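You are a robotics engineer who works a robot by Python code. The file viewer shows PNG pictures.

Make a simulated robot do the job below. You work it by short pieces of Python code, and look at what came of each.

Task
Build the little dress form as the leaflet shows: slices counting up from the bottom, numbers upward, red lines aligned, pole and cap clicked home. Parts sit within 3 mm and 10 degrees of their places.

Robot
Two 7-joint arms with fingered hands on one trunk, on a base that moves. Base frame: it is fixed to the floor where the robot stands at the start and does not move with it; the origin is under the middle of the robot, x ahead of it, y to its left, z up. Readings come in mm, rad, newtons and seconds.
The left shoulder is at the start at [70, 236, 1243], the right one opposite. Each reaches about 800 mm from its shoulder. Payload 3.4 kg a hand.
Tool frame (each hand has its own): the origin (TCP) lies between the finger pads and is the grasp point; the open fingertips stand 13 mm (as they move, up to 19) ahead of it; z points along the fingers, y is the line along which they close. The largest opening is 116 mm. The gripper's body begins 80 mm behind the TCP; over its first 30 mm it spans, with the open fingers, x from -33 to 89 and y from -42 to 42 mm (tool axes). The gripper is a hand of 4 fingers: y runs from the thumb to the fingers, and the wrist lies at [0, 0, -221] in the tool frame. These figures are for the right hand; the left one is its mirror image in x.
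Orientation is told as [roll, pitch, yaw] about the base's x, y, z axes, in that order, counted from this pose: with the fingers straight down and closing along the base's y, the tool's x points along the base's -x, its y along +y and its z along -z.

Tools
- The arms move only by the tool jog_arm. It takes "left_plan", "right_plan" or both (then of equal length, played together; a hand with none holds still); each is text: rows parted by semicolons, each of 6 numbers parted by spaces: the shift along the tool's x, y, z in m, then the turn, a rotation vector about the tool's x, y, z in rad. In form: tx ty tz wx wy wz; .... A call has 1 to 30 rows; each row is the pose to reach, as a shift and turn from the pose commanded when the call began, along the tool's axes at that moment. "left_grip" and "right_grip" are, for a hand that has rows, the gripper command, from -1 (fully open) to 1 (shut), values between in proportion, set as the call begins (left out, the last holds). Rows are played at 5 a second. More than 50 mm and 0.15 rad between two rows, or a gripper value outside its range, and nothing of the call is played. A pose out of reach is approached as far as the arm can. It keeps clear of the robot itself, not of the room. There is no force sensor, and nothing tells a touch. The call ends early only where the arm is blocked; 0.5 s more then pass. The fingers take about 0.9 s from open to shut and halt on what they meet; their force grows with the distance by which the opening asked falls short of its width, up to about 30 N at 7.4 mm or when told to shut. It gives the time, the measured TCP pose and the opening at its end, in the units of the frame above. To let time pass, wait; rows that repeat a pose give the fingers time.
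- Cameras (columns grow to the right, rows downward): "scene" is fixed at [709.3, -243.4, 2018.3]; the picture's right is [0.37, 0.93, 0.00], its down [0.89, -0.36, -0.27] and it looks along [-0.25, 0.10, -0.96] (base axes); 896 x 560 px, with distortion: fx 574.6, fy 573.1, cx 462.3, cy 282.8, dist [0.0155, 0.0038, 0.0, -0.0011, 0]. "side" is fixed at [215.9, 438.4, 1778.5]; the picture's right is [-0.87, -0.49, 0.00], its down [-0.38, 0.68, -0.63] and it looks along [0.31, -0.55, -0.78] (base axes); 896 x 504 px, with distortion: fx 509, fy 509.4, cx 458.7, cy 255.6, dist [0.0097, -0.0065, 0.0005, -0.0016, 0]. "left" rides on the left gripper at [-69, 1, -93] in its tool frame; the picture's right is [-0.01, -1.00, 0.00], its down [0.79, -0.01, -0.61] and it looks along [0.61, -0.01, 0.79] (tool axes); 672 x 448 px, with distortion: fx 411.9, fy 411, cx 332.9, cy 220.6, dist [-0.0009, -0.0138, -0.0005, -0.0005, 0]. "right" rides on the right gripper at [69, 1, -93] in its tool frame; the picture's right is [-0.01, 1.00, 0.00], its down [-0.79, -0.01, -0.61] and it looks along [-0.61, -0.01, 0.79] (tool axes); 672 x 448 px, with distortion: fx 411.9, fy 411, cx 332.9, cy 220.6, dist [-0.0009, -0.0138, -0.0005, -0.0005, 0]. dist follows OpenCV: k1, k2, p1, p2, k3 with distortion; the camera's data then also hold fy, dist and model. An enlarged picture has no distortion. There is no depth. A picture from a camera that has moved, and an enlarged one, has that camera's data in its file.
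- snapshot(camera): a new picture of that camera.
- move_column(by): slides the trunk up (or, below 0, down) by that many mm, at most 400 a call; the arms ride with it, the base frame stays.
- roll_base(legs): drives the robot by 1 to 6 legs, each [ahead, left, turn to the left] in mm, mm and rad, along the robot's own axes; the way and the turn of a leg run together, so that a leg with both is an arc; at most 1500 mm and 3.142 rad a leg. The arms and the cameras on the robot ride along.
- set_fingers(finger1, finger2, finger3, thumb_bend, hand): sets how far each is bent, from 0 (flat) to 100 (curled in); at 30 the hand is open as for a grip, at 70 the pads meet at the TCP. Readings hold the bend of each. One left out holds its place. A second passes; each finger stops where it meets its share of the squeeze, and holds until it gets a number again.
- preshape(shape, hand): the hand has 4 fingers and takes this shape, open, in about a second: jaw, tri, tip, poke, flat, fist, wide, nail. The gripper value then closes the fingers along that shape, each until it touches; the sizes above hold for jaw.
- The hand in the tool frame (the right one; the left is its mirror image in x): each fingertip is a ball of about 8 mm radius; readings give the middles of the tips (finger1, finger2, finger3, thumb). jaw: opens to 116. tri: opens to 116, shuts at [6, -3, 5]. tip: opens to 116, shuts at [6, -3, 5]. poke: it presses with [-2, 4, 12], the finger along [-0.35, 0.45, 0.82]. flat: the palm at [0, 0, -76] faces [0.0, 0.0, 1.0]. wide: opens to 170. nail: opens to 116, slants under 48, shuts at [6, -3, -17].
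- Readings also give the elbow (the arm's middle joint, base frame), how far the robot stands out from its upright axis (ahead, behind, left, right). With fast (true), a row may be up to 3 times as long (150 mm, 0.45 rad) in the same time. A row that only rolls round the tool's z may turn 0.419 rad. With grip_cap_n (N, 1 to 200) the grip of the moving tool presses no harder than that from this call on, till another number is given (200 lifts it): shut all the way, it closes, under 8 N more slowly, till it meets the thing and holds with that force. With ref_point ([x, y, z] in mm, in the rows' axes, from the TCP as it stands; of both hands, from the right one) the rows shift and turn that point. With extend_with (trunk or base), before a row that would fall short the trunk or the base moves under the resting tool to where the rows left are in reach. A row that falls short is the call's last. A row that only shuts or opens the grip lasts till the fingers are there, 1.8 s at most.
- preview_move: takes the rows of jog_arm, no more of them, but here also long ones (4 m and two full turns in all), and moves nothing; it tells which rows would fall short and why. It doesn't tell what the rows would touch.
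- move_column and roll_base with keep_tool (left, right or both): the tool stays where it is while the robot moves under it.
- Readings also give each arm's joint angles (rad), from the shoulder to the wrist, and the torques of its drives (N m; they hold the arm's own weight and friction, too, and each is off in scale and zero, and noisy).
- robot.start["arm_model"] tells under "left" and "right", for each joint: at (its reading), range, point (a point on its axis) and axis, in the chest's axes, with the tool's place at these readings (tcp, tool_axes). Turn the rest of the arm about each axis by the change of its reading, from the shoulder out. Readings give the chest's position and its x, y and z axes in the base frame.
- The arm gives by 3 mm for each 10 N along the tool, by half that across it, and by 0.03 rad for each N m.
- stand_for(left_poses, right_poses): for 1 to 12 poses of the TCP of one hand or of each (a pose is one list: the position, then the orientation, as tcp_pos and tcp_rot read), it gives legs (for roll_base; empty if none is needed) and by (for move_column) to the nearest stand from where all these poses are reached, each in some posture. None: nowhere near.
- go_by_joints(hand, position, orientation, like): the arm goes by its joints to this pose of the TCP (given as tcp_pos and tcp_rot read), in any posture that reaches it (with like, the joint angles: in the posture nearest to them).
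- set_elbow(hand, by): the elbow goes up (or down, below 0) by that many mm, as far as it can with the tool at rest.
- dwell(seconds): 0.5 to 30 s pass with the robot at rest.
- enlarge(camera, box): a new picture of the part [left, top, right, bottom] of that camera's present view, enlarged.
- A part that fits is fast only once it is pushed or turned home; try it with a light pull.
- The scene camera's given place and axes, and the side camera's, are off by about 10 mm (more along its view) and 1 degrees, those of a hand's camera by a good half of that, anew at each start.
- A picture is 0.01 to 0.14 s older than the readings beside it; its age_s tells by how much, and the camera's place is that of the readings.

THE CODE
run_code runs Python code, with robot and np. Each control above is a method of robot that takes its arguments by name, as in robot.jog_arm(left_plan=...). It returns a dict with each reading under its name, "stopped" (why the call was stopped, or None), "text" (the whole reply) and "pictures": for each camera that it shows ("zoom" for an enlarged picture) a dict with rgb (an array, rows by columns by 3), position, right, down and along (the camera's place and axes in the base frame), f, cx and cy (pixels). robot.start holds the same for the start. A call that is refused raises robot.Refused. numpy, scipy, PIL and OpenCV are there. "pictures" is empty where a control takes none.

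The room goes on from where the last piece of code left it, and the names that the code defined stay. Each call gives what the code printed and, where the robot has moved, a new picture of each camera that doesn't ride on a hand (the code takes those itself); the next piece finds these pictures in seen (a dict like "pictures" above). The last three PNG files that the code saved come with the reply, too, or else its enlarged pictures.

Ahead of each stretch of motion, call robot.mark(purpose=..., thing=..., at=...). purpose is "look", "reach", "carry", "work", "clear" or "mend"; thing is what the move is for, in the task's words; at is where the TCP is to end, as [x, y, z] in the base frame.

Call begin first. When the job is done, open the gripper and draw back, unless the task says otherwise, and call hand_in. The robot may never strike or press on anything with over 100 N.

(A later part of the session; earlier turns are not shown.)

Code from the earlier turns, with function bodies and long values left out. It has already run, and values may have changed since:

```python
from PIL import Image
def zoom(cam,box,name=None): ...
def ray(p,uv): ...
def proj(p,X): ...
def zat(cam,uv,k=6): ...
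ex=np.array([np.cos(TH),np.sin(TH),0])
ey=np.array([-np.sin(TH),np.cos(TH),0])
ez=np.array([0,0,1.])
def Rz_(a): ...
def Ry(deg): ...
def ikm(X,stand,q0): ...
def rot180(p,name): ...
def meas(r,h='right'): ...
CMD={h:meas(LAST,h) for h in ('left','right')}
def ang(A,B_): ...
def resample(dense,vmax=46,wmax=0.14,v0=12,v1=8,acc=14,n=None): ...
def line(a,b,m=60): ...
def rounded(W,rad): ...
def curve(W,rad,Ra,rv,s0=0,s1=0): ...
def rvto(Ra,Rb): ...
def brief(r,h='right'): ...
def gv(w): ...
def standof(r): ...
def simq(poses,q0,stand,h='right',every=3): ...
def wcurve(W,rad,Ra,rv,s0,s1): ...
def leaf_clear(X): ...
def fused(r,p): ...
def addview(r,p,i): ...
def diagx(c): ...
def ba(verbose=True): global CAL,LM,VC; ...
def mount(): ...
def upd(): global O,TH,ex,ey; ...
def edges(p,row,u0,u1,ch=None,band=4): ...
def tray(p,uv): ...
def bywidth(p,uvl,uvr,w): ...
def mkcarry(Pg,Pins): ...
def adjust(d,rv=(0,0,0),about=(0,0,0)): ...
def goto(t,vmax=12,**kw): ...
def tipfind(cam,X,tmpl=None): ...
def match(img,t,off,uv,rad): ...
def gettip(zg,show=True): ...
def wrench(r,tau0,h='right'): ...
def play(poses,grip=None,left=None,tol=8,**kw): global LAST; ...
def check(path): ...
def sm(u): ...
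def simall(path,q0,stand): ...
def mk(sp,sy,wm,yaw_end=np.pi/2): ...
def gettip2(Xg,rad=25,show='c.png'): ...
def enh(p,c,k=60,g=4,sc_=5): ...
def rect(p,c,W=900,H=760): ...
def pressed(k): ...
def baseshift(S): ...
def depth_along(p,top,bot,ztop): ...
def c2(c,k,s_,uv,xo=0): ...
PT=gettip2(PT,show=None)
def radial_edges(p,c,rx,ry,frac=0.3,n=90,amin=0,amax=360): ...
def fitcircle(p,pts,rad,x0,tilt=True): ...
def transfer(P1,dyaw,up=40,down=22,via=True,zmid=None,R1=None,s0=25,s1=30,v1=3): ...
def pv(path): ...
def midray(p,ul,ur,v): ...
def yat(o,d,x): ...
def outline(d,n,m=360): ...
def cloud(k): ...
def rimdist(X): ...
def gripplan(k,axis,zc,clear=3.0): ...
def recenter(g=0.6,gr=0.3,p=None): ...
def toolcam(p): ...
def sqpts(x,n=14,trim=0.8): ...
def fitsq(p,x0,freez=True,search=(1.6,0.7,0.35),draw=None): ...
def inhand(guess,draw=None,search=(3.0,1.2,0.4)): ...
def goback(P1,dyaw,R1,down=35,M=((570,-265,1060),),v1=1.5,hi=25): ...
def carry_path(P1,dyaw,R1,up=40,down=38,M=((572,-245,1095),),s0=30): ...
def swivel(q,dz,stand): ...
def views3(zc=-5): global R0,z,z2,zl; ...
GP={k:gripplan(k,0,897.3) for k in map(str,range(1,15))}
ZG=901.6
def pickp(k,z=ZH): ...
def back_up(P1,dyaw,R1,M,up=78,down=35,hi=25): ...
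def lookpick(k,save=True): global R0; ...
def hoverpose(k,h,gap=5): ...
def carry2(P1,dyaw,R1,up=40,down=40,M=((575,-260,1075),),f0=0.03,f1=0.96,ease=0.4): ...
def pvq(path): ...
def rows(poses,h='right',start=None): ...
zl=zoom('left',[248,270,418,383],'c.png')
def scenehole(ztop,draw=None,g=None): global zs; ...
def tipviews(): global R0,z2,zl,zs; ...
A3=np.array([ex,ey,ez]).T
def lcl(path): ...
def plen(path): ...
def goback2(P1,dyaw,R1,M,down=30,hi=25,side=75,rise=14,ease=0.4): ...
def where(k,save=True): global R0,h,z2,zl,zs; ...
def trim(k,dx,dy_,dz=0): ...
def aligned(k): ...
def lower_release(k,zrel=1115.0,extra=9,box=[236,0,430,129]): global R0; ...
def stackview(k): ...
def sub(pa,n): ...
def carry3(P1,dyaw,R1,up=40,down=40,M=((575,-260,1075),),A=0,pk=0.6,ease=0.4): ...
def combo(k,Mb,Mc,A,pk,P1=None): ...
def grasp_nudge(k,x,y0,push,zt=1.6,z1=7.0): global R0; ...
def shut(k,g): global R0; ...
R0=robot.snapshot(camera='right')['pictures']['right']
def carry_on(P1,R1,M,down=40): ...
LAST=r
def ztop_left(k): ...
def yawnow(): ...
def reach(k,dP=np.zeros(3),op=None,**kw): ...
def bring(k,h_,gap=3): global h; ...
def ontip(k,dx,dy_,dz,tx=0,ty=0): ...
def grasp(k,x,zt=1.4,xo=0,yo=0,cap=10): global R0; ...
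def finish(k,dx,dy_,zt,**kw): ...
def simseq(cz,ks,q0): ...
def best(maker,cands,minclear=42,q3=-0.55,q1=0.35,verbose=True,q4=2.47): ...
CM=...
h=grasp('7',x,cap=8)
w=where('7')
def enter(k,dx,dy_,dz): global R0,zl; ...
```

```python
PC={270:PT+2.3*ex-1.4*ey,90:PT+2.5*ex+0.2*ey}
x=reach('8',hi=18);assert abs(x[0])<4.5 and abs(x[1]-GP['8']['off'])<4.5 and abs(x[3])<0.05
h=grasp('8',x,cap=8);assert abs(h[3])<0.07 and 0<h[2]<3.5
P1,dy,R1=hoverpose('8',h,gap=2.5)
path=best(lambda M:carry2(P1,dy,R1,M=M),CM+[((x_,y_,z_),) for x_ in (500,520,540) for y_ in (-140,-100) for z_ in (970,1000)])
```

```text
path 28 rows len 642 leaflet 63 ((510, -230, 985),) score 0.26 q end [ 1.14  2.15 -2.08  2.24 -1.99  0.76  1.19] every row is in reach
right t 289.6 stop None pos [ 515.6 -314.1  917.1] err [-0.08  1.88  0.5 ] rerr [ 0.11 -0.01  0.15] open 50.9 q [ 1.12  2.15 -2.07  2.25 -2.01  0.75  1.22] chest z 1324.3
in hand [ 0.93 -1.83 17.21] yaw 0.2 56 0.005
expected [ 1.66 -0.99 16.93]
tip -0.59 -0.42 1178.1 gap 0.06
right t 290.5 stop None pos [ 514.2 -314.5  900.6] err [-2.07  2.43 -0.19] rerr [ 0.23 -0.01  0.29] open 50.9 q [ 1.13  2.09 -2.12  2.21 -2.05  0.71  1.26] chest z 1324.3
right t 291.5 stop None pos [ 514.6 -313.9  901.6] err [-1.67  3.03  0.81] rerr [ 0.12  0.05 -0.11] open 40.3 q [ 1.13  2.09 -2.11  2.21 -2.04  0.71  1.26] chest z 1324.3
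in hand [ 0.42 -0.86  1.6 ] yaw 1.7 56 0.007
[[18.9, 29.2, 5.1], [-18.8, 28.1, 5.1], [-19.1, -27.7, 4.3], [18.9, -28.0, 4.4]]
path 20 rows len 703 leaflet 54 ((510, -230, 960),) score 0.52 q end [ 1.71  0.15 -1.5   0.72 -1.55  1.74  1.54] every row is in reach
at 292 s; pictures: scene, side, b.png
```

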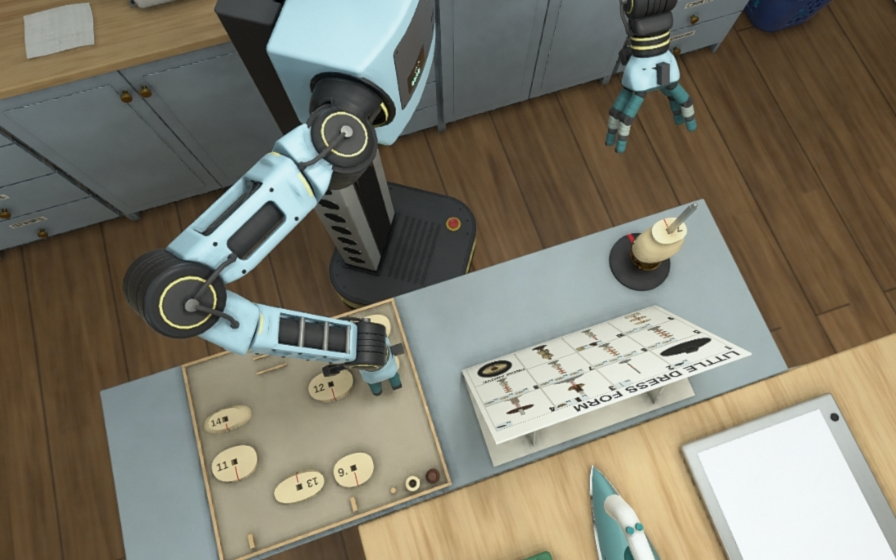

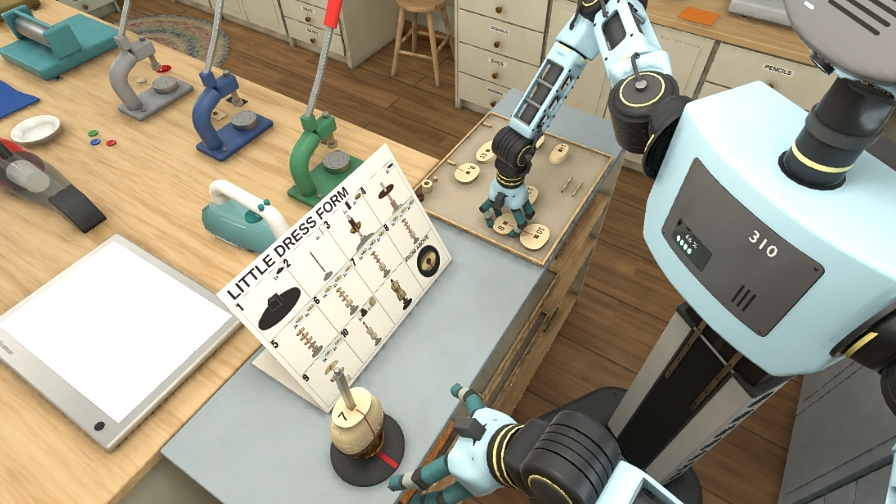

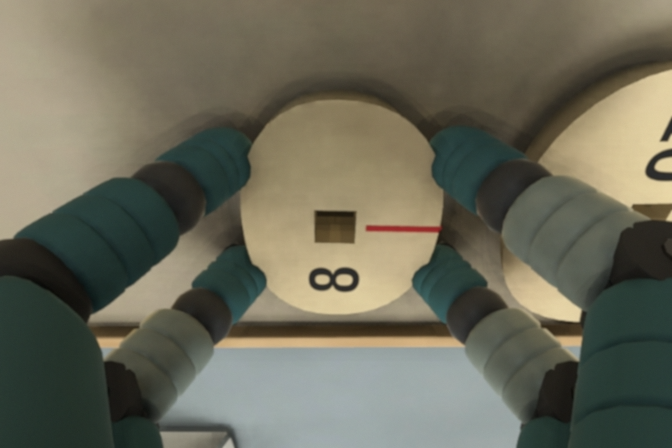

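```python
w,pr=bring('8',h,gap=2.5)
```

```text
path 20 rows len 703 leaflet 54 ((510, -230, 960),) score 0.52 q end [ 1.71  0.15 -1.5   0.72 -1.55  1.74  1.54] every row is in reach
right t 296.7 stop None pos [ 498.1  264.5 1194.2] err [-1.5   3.03 -0.01] rerr [ 0.22 -0.41 -0.35] open 39.6 q [ 1.7   0.18 -1.46  0.78 -1.58  1.75  1.58] chest z 1323.1
in hand [ 0.23 -1.19  1.19] yaw 2.02 56 0.014
scene hole ex -0.87 ey 2.34 yaw 0.19 56 0.052
left: line h 82 px, ztop 1196.2 (by reading 1195.5), gap over tip 6.1, ey 3.00 | scene -0.77 2.24
shift in hand (ex,ey,z) [0.32 0.2  0.41] z excess -0.3
at 297 s; pictures: scene, side, a.png
```

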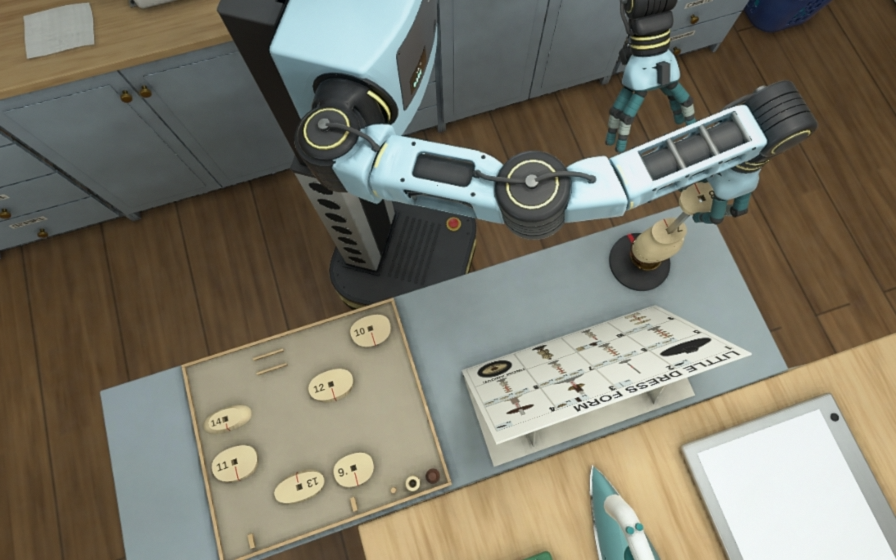

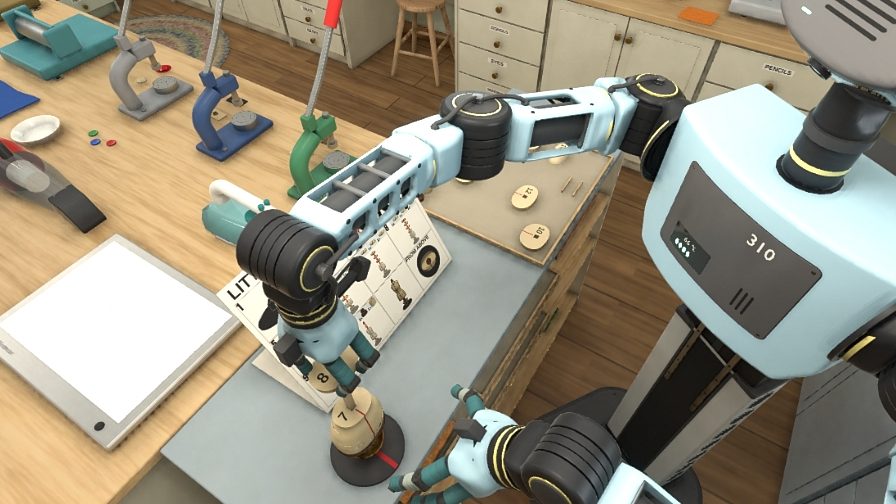

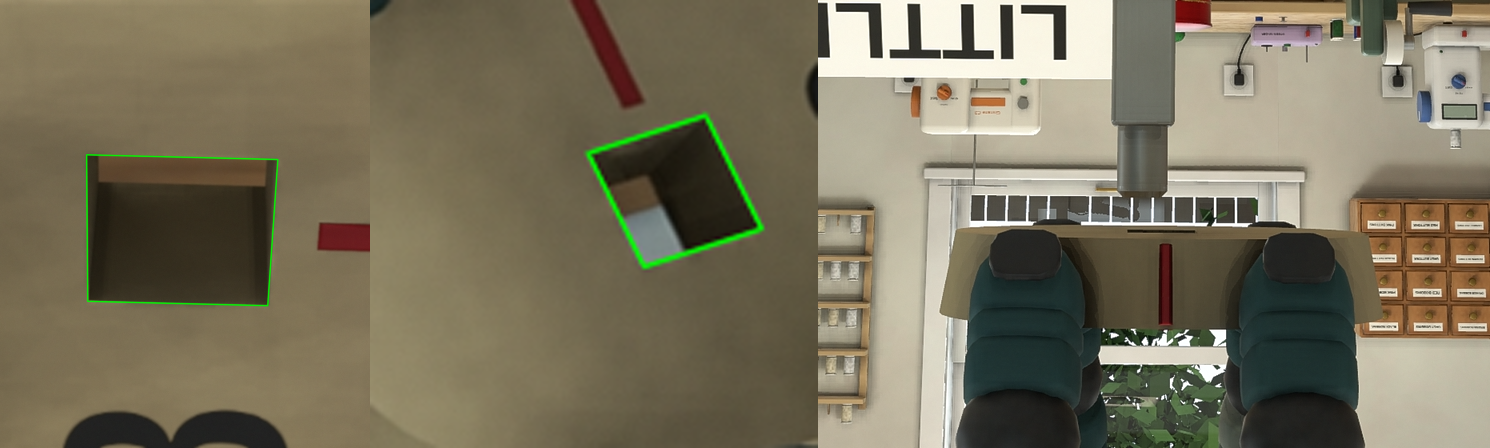

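```python
ontip('8',0.35,-1.7,14.0,tx=-0.2,ty=-0.7)
w=where('8')
```

```text
right t 298.1 stop None pos [ 498.9  261.2 1181.7] err [-0.88  1.42  1.51] rerr [0.28 0.06 0.28] open 39.6 q [ 1.68  0.2  -1.47  0.82 -1.59  1.73  1.58] chest z 1323.1
in hand [ 0.17 -1.18  1.3 ] yaw 2.01 56 0.011
scene hole ex 0.58 ey 0.44 yaw 0.02 54 0.033
left: line h 77 px, ztop 1181.9 (by reading 1182.9), gap over tip -8.2, ey 0.08 | scene 0.68 0.34
at 298 s; pictures: scene, side, a.png
```

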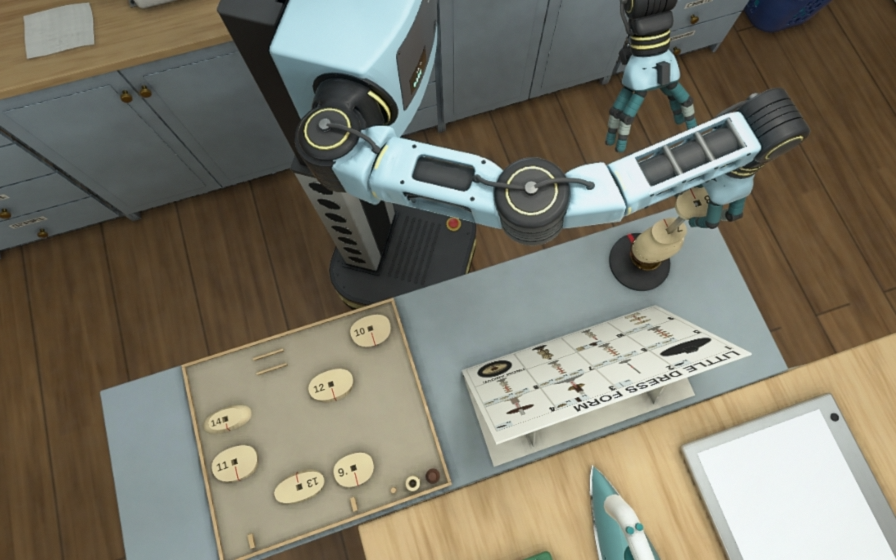

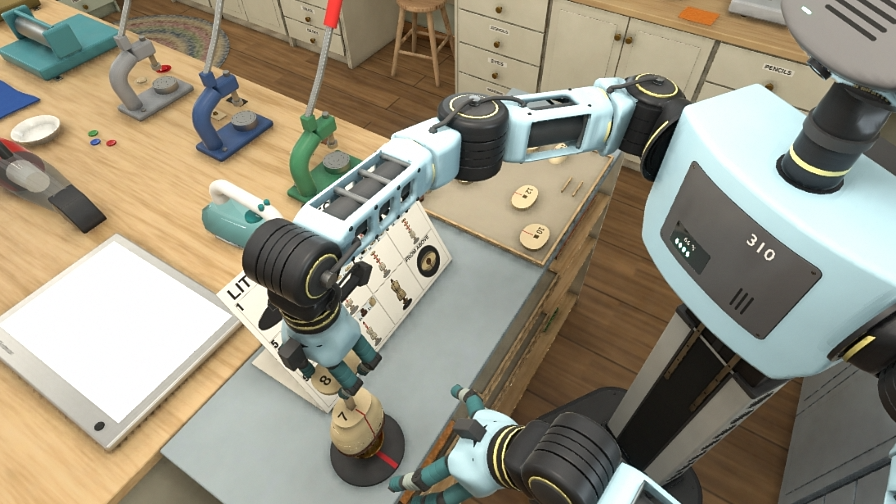

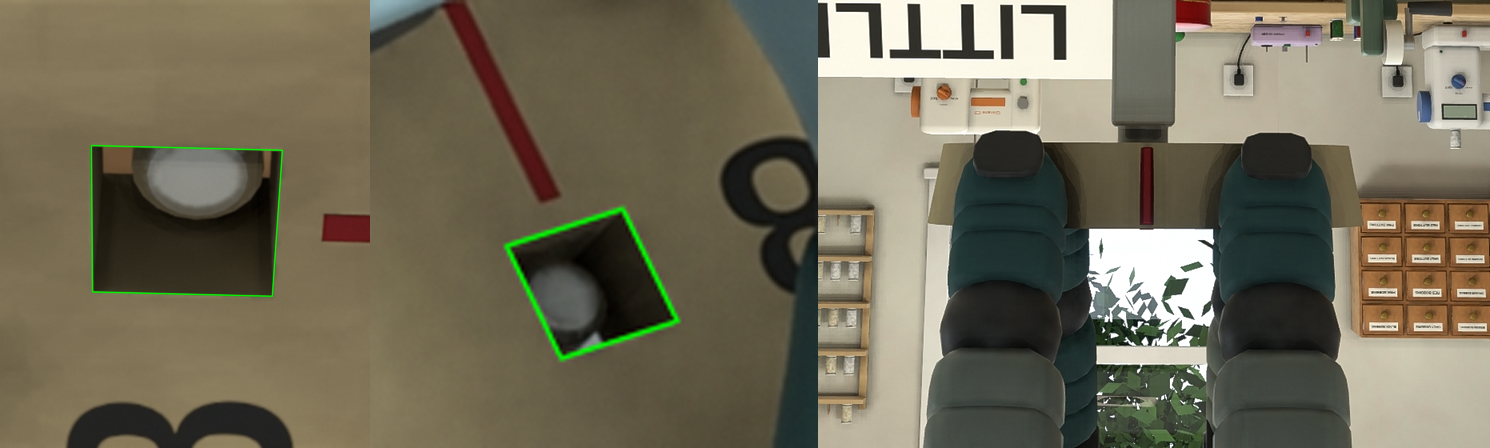

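```python
finish('8',-0.8,-0.15,w[2])
```

```text
right t 299.3 stop None pos [ 498.   261.5 1173.9] err [-0.97  1.83  1.35] rerr [0.22 0.06 0.28] open 39.6 q [ 1.67  0.2  -1.47  0.83 -1.6   1.72  1.59] chest z 1323.1
top now 1174.5
aligned (cmd frame) [ 2.29 -1.37 -6.84]
right t 300.8 stop None pos [ 497.   259.6 1116.8] err [-1.97 -0.07  1.8 ] rerr [0.28 0.06 0.28] open 39.6 q [ 1.57  0.24 -1.5   0.9  -1.63  1.62  1.62] chest z 1323.2
right t 301.8 stop None pos [ 497.3  259.1 1116.7] err [-1.67 -0.57  1.7 ] rerr [0.28 0.06 0.28] open 53.6 q [ 1.57  0.24 -1.5   0.9  -1.63  1.62  1.62] chest z 1323.1
at 302 s; pictures: scene, side, a.png
```

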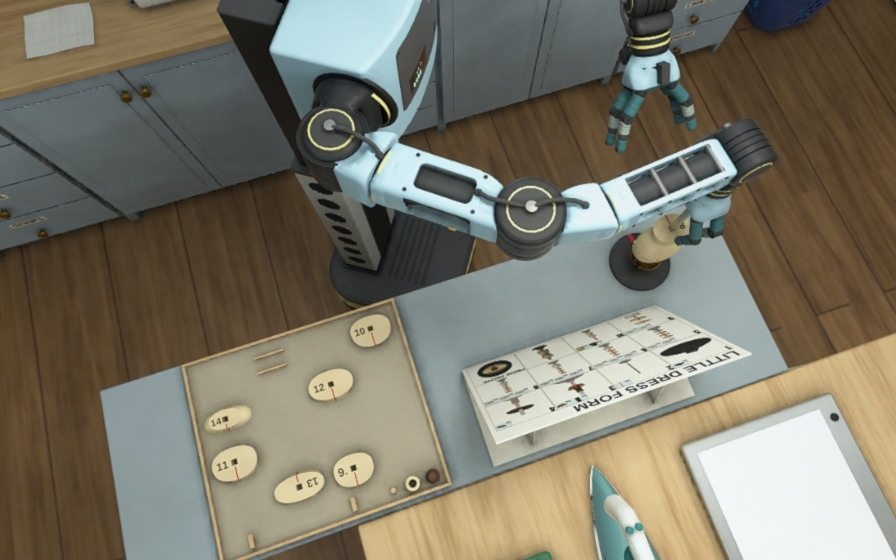

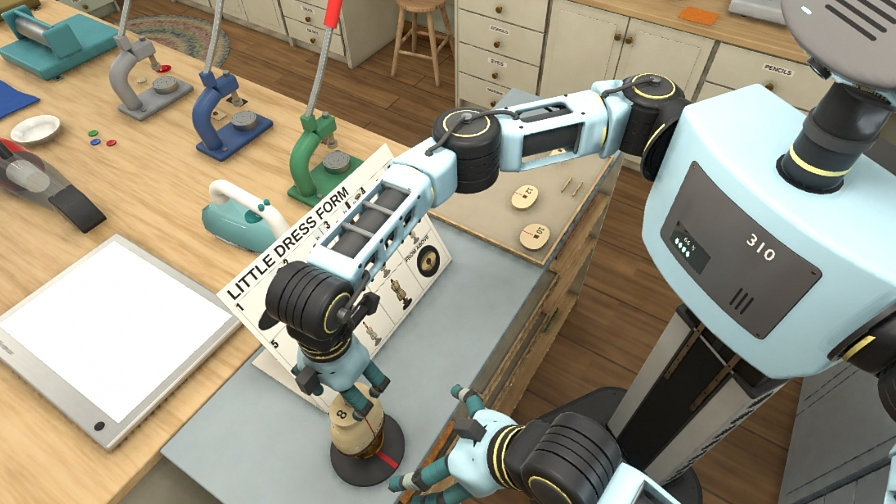

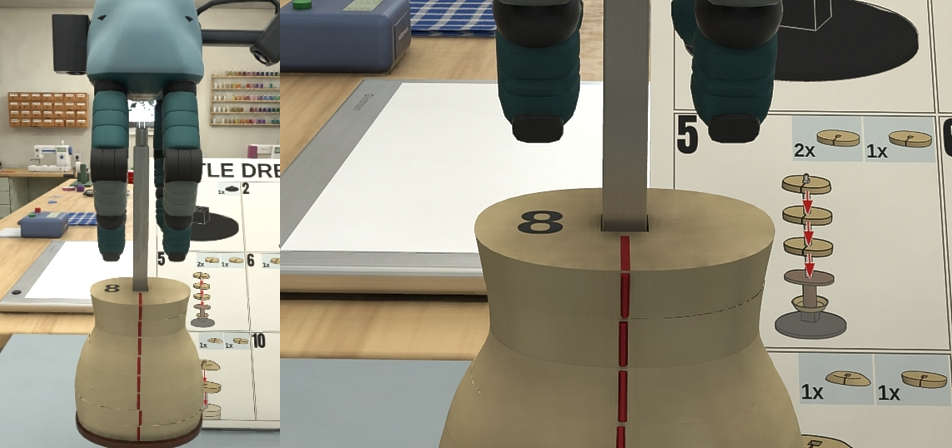

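```python
def leftz(p,uv,a):
    """height of a point seen by the left camera that lies a mm (along ex) from the pole's axis, counted from the tip"""
    def z_(p,uv,a):
        v=ray(p,uv)[0];t=((PT-p['position'])@ex+a)/(v@ex);return (p['position']+t*v)[2]
    return z_(p,uv,a)-z_(ZL0,(324.3,197),0)+1178.1
ZL0=zoom('left',[248,270,418,383])
vc=int(np.interp(975+96,[987,1050,1143],[62,140,270]));zq=zoom('left',[222,vc-85,447,vc+65])
print('top of 8',leftz(zq,(671-(624-280),447-232),-5.4),leftz(zq,(671-(624-280),447-269),-26.9),'7',leftz(zq,(671-(624-280),447-318),-24.1),'6',leftz(zq,(671-(624-280),447-368),-22.9))
PC={270:PT+2.3*ex-1.4*ey,90:PT+2.4*ex-1.2*ey}
x=reach('9');assert abs(x[0])<4.5 and abs(x[1]-GP['9']['off'])<4.5 and abs(x[3])<0.05
h=grasp('9',x,cap=8);assert abs(h[3])<0.07 and 0<h[2]<3.5
w,pr=bring('9',h,gap=2.5)
```

```text
top of 8 1068.6355475407138 1068.8451376238556 7 1056.2184892007974 6 1043.7117653633313
path 21 rows len 788 leaflet 44 ((535, -180, 1050),) score 0.93 q end [ 1.49  2.02 -2.15  1.45 -1.44  0.93  0.36] every row is in reach
right t 307.2 stop None pos [ 678.2 -425.5  917.5] err [0.13 0.76 0.9 ] rerr [ 0.11 -0.01  0.21] open 56.8 q [ 1.48  2.03 -2.13  1.47 -1.44  0.93  0.37] chest z 1322.5
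in hand [ 0.06  3.5  17.03] yaw 0.2 56 0.008
expected [ 0.61  4.13 16.8 ]
tip -0.6 -0.42 1178.09 gap 0.06
right t 308.0 stop None pos [ 676.8 -425.5  901.3] err [-0.46  0.78  0.33] rerr [ 0.23 -0.01  0.35] open 56.7 q [ 1.49  2.   -2.2   1.44 -1.42  0.88  0.36] chest z 1322.6
right t 309.1 stop None pos [ 676.3 -425.3  901.4] err [-0.96  0.98  0.43] rerr [0.23 0.1  0.35] open 47.0 q [ 1.49  2.   -2.2   1.44 -1.42  0.88  0.36] chest z 1322.5
in hand [-0.09  3.03  1.42] yaw 1.33 56 0.016
[[19.1, 31.7, 4.1], [-18.5, 30.9, 3.9], [-18.8, -31.7, 3.9], [18.7, -31.3, 3.8]]
path 28 rows len 836 leaflet 44 ((585, -280, 1050),) score 0.82 q end [ 1.68  0.17 -1.43  0.76 -1.6   1.76 -1.58] every row is in reach
right t 315.9 stop None pos [ 495.3  261.3 1196.6] err [-1.85  1.7   2.57] rerr [ 0.06 -0.06  0.  ] open 44.9 q [ 1.67  0.19 -1.39  0.82 -1.64  1.78 -1.55] chest z 1326.1
in hand [ 1.55  2.51 -1.29] yaw 0.51 56 0.03
scene hole ex -1.36 ey -0.58 yaw -2.17 56 0.039
left: line h 88 px, ztop 1201.1 (by reading 1200.4), gap over tip 11.0, ey 0.51 | scene -1.26 -0.68
shift in hand (ex,ey,z) [-0.56  1.62  2.71] z excess 2.4
at 316 s; pictures: scene, side, b.png, a.png
```

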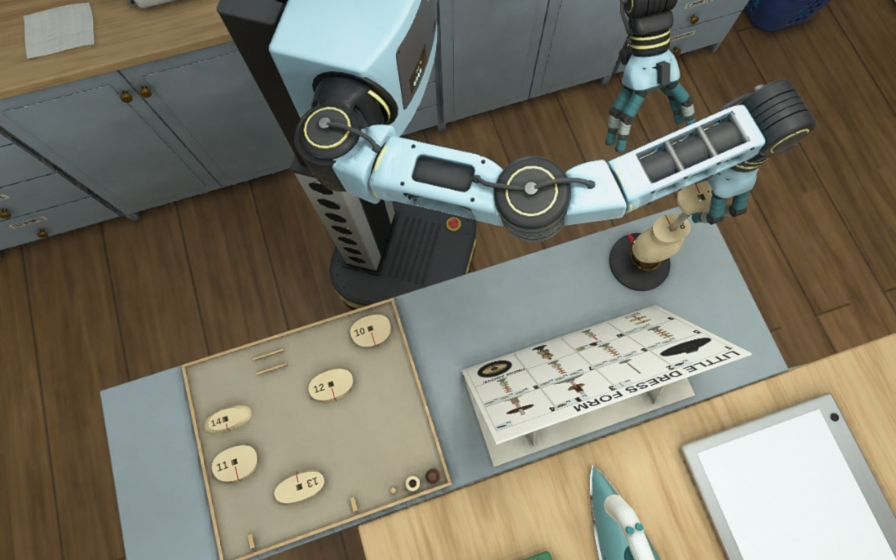

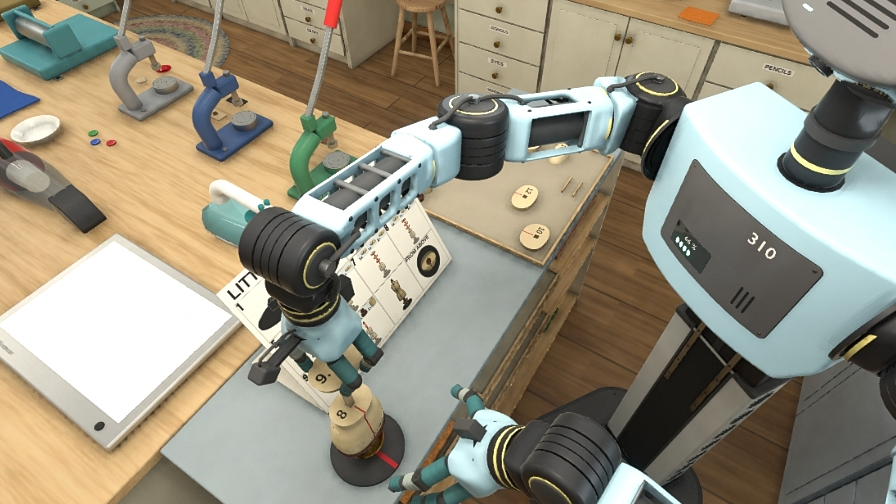

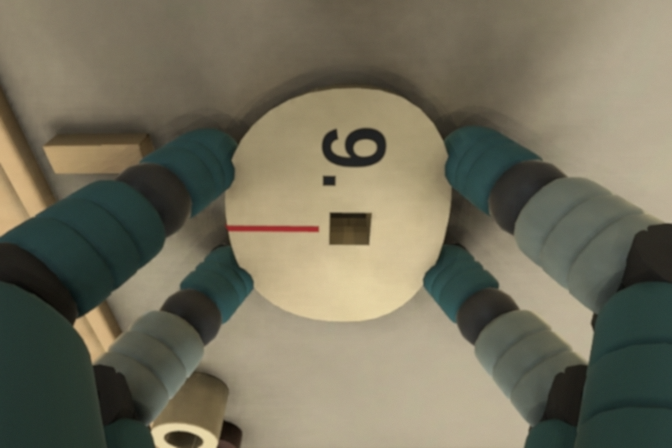

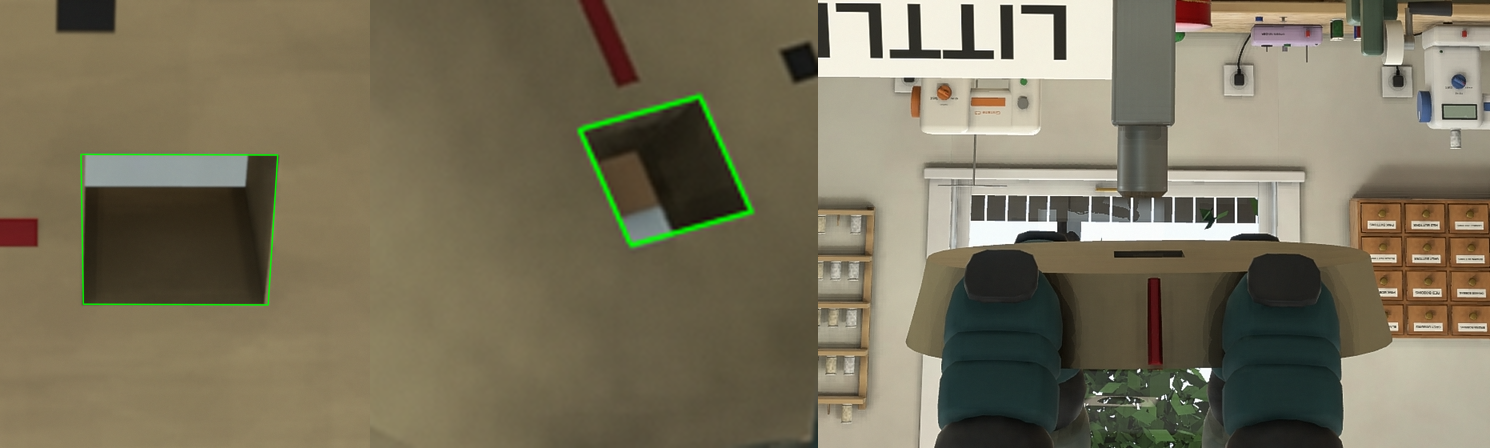

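```python
ontip('9',1.3,-1.0,17.6,tx=0,ty=-3.1)
w=where('9')
```

```text
right t 317.4 stop None pos [ 497.7  259.1 1177.5] err [-0.45  0.55  1.21] rerr [ 0.13  0.17 -0.05] open 44.9 q [ 1.64  0.21 -1.42  0.89 -1.68  1.75 -1.5 ] chest z 1326.1
in hand [ 0.75  2.53 -0.31] yaw 1.78 56 0.032
scene hole ex -0.24 ey -0.16 yaw -0.88 56 0.026
left: line h 80 px, ztop 1180.5 (by reading 1180.3), gap over tip -9.6, ey -0.29 | scene -0.14 -0.26
at 317 s; pictures: scene, side, a.png
```

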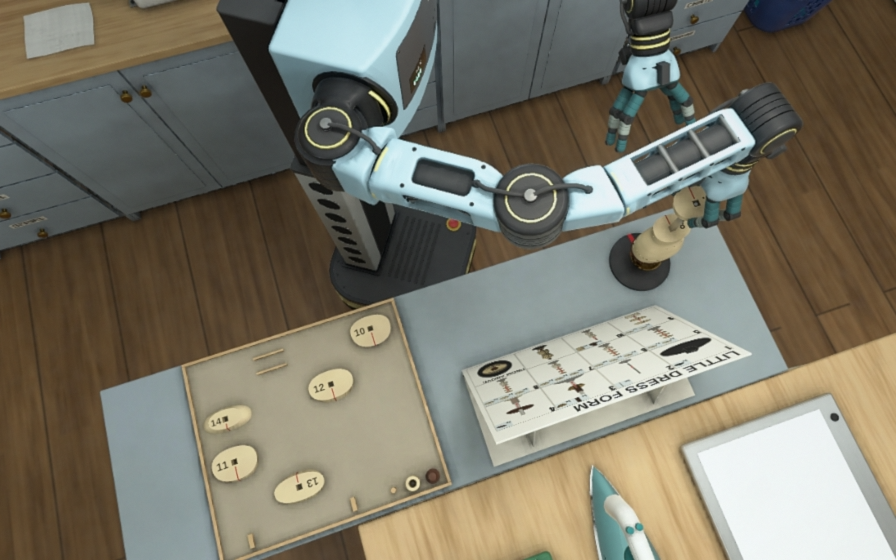

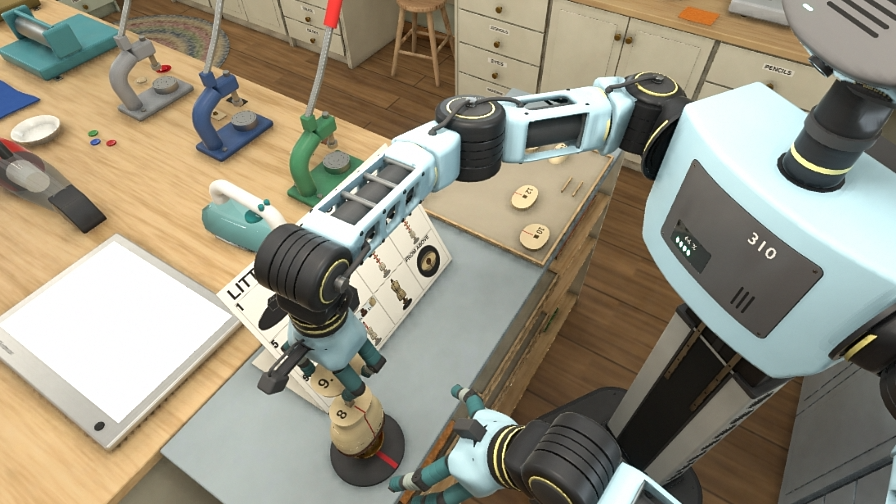

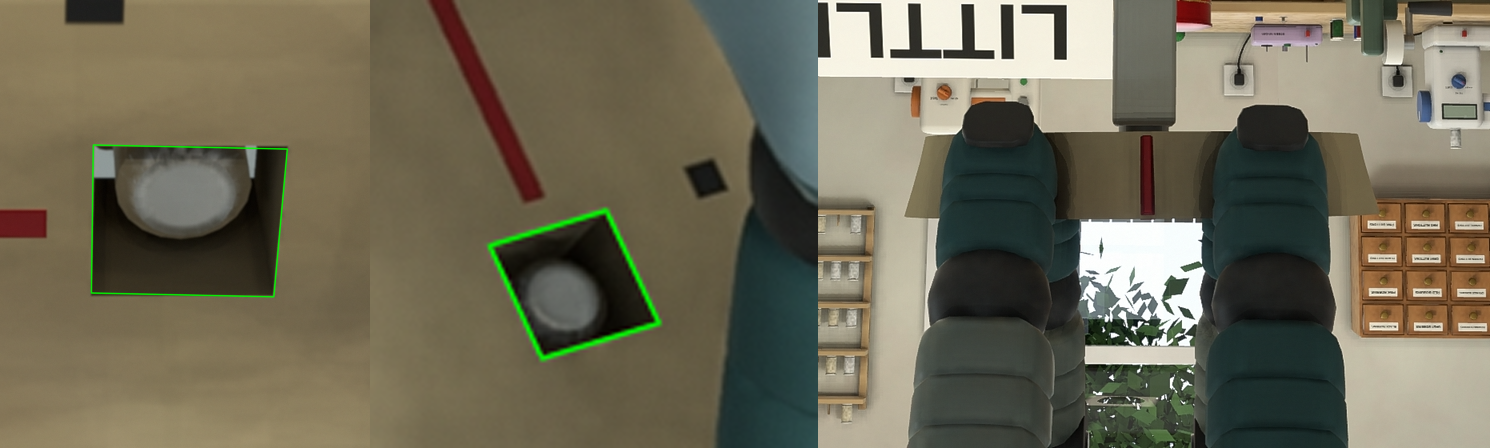

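```python
finish('9',0.35,0.25,w[2])
st=standof(LAST)
for hi_,dn in ((18,30),(8,20),(0,18)):
  for M in [((520,-200,960),),((545,-270,950),),((535,-200,985),(520,-315,935))]:
    P1=pickp('10')+1*ex;pa=goback2(P1,-180,Ry(90),M,down=dn,hi=hi_);Q,E=simall(pa+[(P1-8*ez,Ry(90)),(P1-15*ez,Ry(90))],LAST['right_joint angles'],st)
    print(hi_,dn,M,len(pa),round(lcl(pa)),'q4max %.2f'%Q[:,3].max(),'E %.1f'%E.max(),Q[-1].round(2),pvq(pa+[(P1-15*ez,Ry(90))])[2].split('\n')[0][:110])
print(GP['10'])
```

```text
right t 318.3 stop None pos [ 497.3  259.5 1169.9] err [-1.21  0.71 -0.21] rerr [0.25 0.11 0.  ] open 44.9 q [ 1.63  0.22 -1.42  0.91 -1.68  1.74 -1.5 ] chest z 1325.5
top now 1173.0
aligned (cmd frame) [ 3.16 -1.32 -7.55]
right t 319.9 stop None pos [ 497.1  261.3 1115.5] err [-1.41  2.51  0.5 ] rerr [0.25 0.11 0.  ] open 44.7 q [ 1.54  0.23 -1.46  0.93 -1.71  1.64 -1.49] chest z 1325.0
right t 320.9 stop None pos [ 497.   261.4 1115.6] err [-1.51  2.61  0.6 ] rerr [0.25 0.11 0.  ] open 58.9 q [ 1.54  0.23 -1.46  0.93 -1.71  1.64 -1.48] chest z 1325.1
18 30 ((520, -200, 960),) 28 57 q4max 2.50 E 12.0 [ 1.13  2.17 -2.29  2.4  -2.39  0.71  1.52] right hand would fall short: row 24, 25, 26 (row 24: joint 4 at its end (1 is at the shoulder); short by 22.0 
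18 30 ((545, -270, 950),) 28 36 q4max 2.50 E 7.4 [ 1.21  2.21 -2.34  2.4  -2.37  0.75  1.45] right hand would fall short: row 25, 26 (row 25: joint 4 at its end (1 is at the shoulder); short by 17.0 mm a
18 30 ((535, -200, 985), (520, -315, 935)) 28 41 q4max 2.50 E 2.8 [ 1.25  2.23 -2.36  2.4  -2.37  0.77  1.42] right hand would fall short: row 25, 26 (row 25: joint 4 at its end (1 is at the shoulder); short by 6.0 mm an
8 20 ((520, -200, 960),) 28 53 q4max 2.50 E 2.0 [ 1.12  2.16 -2.29  2.4  -2.39  0.71  1.52] right hand would fall short: row 25, 26 (row 25: joint 4 at its end (1 is at the shoulder); short by 16.0 mm a
8 20 ((545, -270, 950),) 28 37 q4max 2.49 E 0.0 [ 1.2   2.21 -2.34  2.4  -2.37  0.75  1.46] every row is in reach
8 20 ((535, -200, 985), (520, -315, 935)) 28 39 q4max 2.48 E 0.0 [ 1.24  2.23 -2.36  2.4  -2.37  0.77  1.43] every row is in reach
0 18 ((520, -200, 960),) 28 52 q4max 2.49 E 0.0 [ 1.1   2.16 -2.28  2.4  -2.4   0.7   1.54] every row is in reach
0 18 ((545, -270, 950),) 28 37 q4max 2.47 E 0.0 [ 1.19  2.2  -2.33  2.4  -2.38  0.74  1.47] every row is in reach
0 18 ((535, -200, 985), (520, -315, 935)) 28 39 q4max 2.46 E 0.0 [ 1.23  2.22 -2.35  2.4  -2.37  0.76  1.44] every row is in reach
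{'off': np.float64(4.0), 'width': np.float64(55.1), 'open': np.float64(61.7), 'nb': (np.float64(42.3), '12'), 'rim': np.float64(-1.3)}
at 321 s; pictures: scene, side, a.png
```

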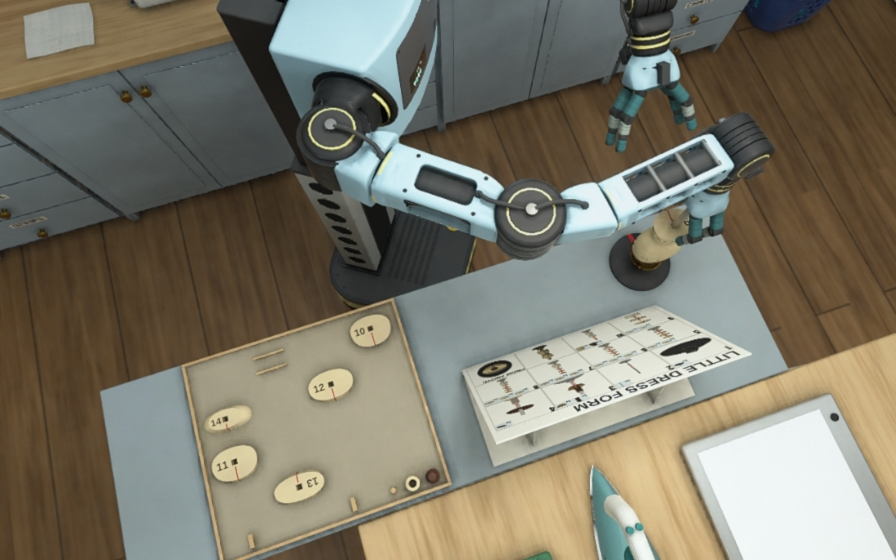

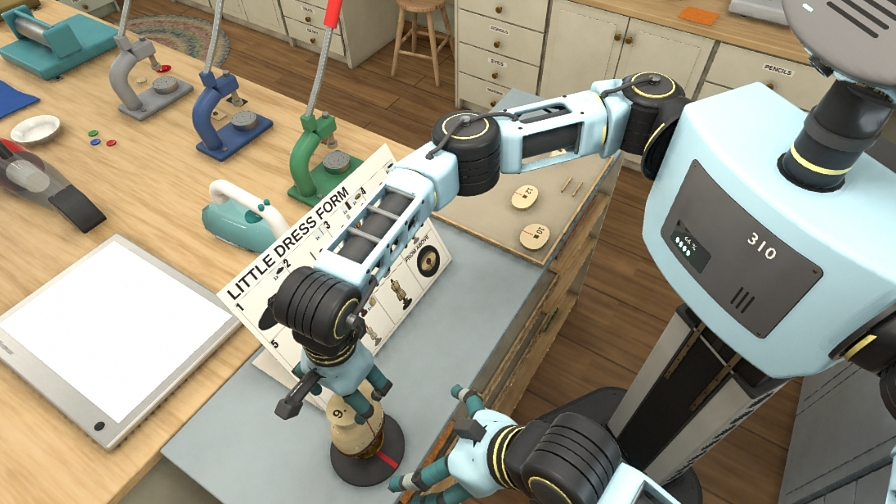

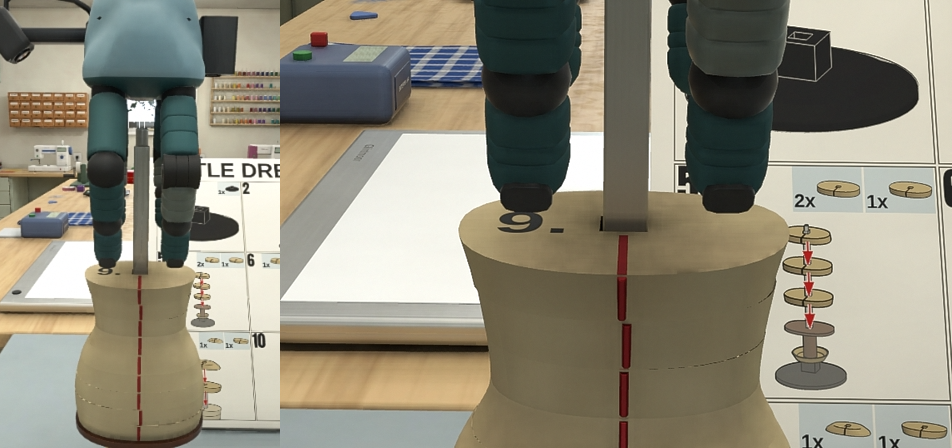

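```python
P1=pickp('10')+0.85*ex+1.0*ez
path=goback2(P1,-180,Ry(90),((527,-195,985),(520,-312,936)),down=18,hi=2);ok,lc,txt=pvq(path+[(P1-16*ez,Ry(90))]);print(ok,lc);assert ok and lc>40
print(np.array([a for a,_ in path[-7:]]).round(1).tolist())
robot.mark(purpose='reach',thing='slice 10',at=[float(v) for v in pickp('10',ZG)])
play(path,grip=gv(60.2));x=lookpick('10',save=False);X=gettip2(PT,show=None);assert np.linalg.norm(X-PT)<0.4
print(LAST['right_fingertips']);assert abs(x[0])<4.5 and abs(x[1]-4.85)<4.5
x2=grasp_nudge('10',x,4.85,3.0)
```

```text
True 43
[[523.2, -257.4, 958.9], [517.9, -283.9, 947.9], [500.9, -306.8, 938.6], [474.7, -312.3, 936.9], [452.4, -312.4, 934.7], [441.2, -312.5, 924.3], [440.2, -312.5, 917.6]]
right t 327.9 stop None pos [ 438.6 -310.9  916. ] err [-1.58  1.6  -1.6 ] rerr [-0.17 -0.05  0.44] open 58.9 q [ 1.16  2.26 -2.26  2.47 -2.34  0.77  1.43] chest z 1322.8
in hand [ 1.23  3.31 17.08] yaw 0.41 56 0.005
expected [ 1.71  4.17 16.5 ]
tip -0.59 -0.41 1178.1 gap 0.06
[[18.2, 38.3, 4.0], [-19.1, 38.2, 3.9], [-19.0, -37.4, 3.8], [19.4, -38.0, 3.9]]
right t 329.3 stop None pos [ 444.5 -311.7  902.7] err [-0.16  2.24  0.58] rerr [-0.05  0.12  0.1 ] open 58.9 q [ 1.19  2.2  -2.31  2.41 -2.35  0.75  1.46] chest z 1322.8
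in hand [0.38 5.89 2.29] yaw -0.49 56 0.005
[[18.2, 38.3, 4.0], [-19.1, 38.2, 3.9], [-19.0, -37.4, 3.8], [19.4, -38.0, 3.9]]
at 329 s; pictures: scene, side, a.png
```

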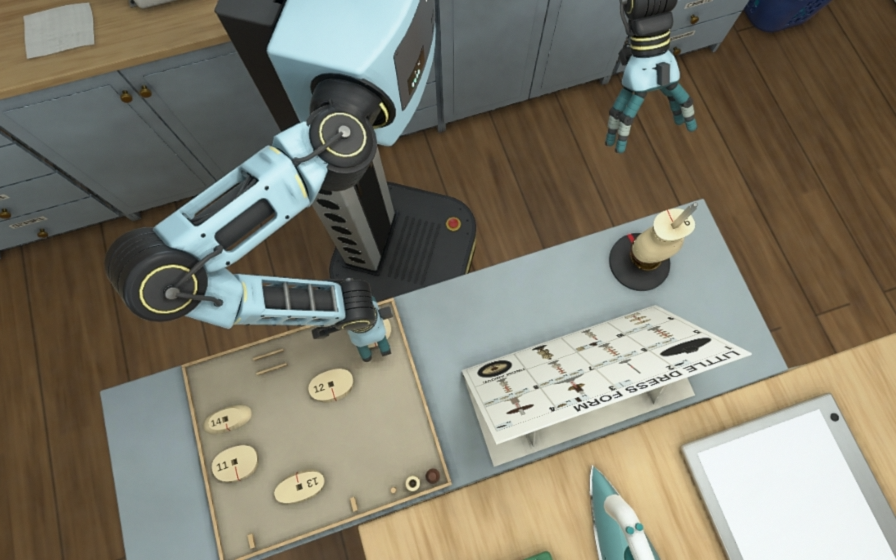

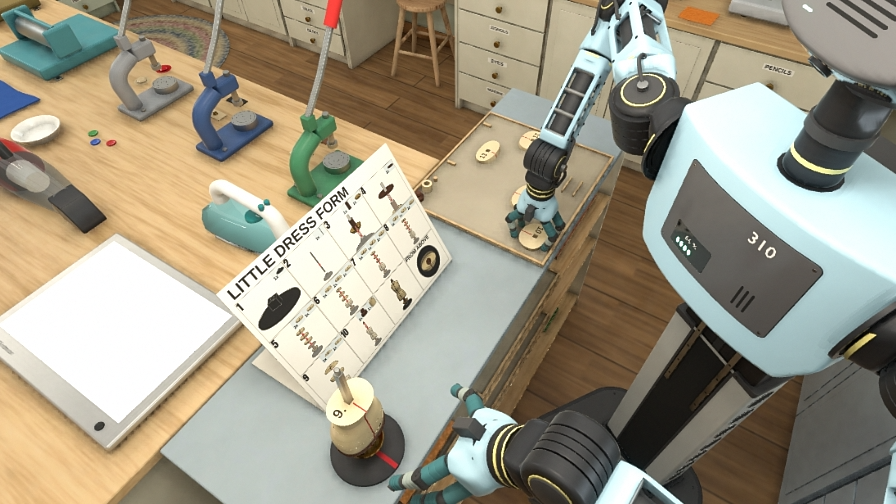

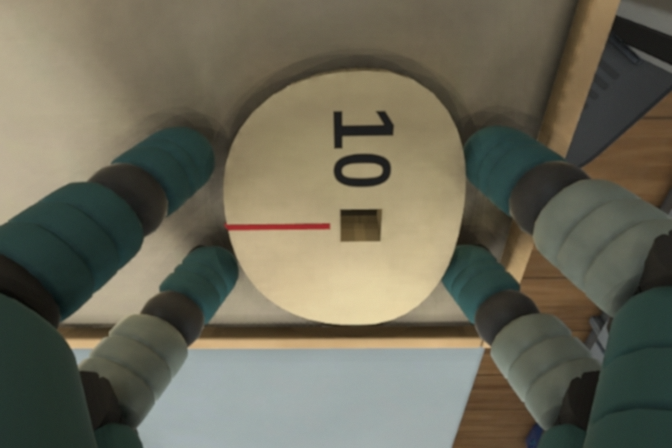

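```python
def shut(k,g,cap=10):
    global R0
    r=play([CMD['right']],grip=1,grip_cap_n=cap)
    R0=robot.snapshot(camera='right')['pictures']['right'];h=inhand(g,search=(4.0,1.2,0.4));print(r['right_fingertips']);return h
h=shut('10',x2+np.array([0,-1.5,0,0]),cap=5);assert abs(h[3])<0.07 and 0<h[2]<3.5
PC[270]=PT+2.5*ex-1.4*ey
def bring(k,h_,gap=3,cands=None,minclear=42,q4=2.47,**kw):
    global h
    h=h_;P1,dy,R1=hoverpose(k,h,gap=gap)
    path=best(lambda M:carry2(P1,dy,R1,M=M,**kw),cands or CM,minclear=minclear,q4=q4)
    robot.mark(purpose='carry',thing='slice '+k,at=[float(v) for v in P1]);play(path)
    h0=h.copy();w=where(k);R=CMD['right'][1];pr=(R@(h[:3]-h0[:3]))@A3
    print('shift in hand (ex,ey,z)',pr,'z excess %.1f'%(w[2]-0.4-(CMD['right'][0][2]-h[2])-3.0));return w,pr
C10=[((x1,-308,z1),(x2_,-195,z2)) for x1 in (510,525) for z1 in (930,940) for x2_ in (515,530) for z2 in (975,990)]
w,pr=bring('10',h,gap=2.5,cands=C10,up=26,q4=2.485)
```

```text
right t 330.2 stop None pos [ 444.  -311.8  902.4] err [-0.66  2.14  0.28] rerr [-0.05  0.12  0.1 ] open 50.8 q [ 1.19  2.2  -2.31  2.41 -2.35  0.75  1.46] chest z 1322.8
in hand [-0.09  4.45  1.67] yaw -0.69 56 0.018
[[18.5, 33.9, 5.1], [-19.2, 33.8, 5.5], [-18.8, -33.1, 3.4], [18.9, -33.1, 3.9]]
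path 28 rows len 731 leaflet 56 ((510, -308, 940), (515, -195, 990)) score 0.41 q end [ 1.69  0.17 -1.45  0.76 -1.59  1.76 -1.54] every row is in reach
right t 337.1 stop None pos [ 494.4  260.2 1193.7] err [-1.53  0.42 -0.58] rerr [ 0.23 -0.07  0.19] open 50.6 q [ 1.68  0.19 -1.4   0.82 -1.63  1.78 -1.51] chest z 1322.4
in hand [0.49 4.16 0.57] yaw -0.75 56 0.026
scene hole ex -0.56 ey -0.77 yaw -1.35 56 0.059
left: line h 86 px, ztop 1198.3 (by reading 1195.6), gap over tip 8.2, ey -0.13 | scene -0.46 -0.87
shift in hand (ex,ey,z) [-0.29  0.59  1.09] z excess 1.2
at 337 s; pictures: scene, side, a.png
```

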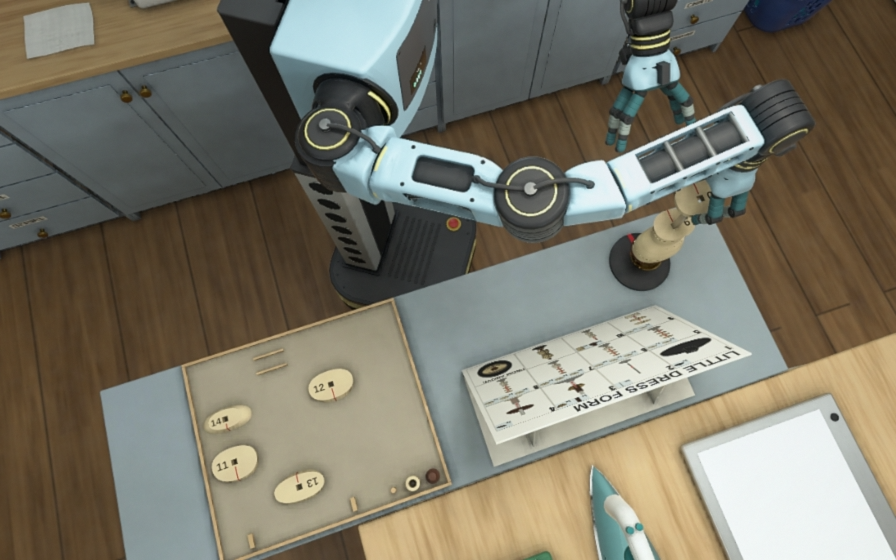

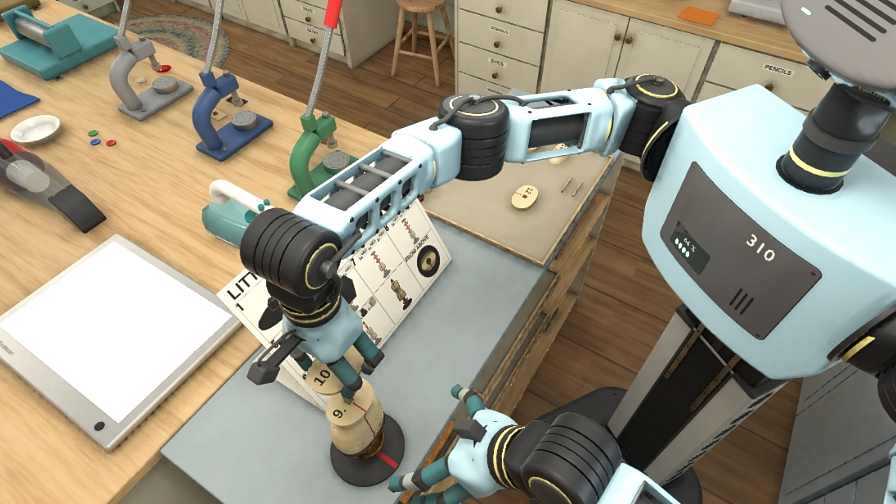

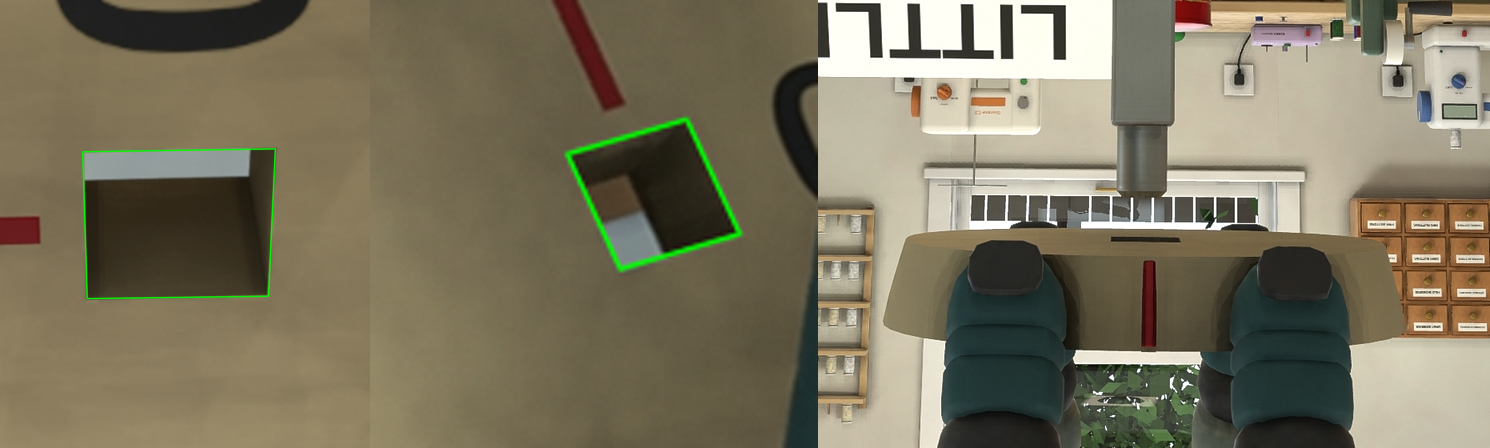

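```python
ontip('10',0.7,-0.45,15.3,tx=-0.2,ty=-2.4)
w=where('10')
```

```text
right t 338.5 stop None pos [ 495.4  260.4 1180.7] err [-0.94  1.06  1.9 ] rerr [0.   0.05 0.08] open 50.6 q [ 1.66  0.2  -1.42  0.86 -1.66  1.76 -1.49] chest z 1322.4
in hand [0.32 4.17 0.77] yaw -0.72 56 0.02
scene hole ex -0.28 ey 0.48 yaw -0.27 56 0.037
left: line h 81 px, ztop 1181.8 (by reading 1182.4), gap over tip -8.3, ey 0.25 | scene -0.18 0.38
at 338 s; pictures: scene, side, a.png
```

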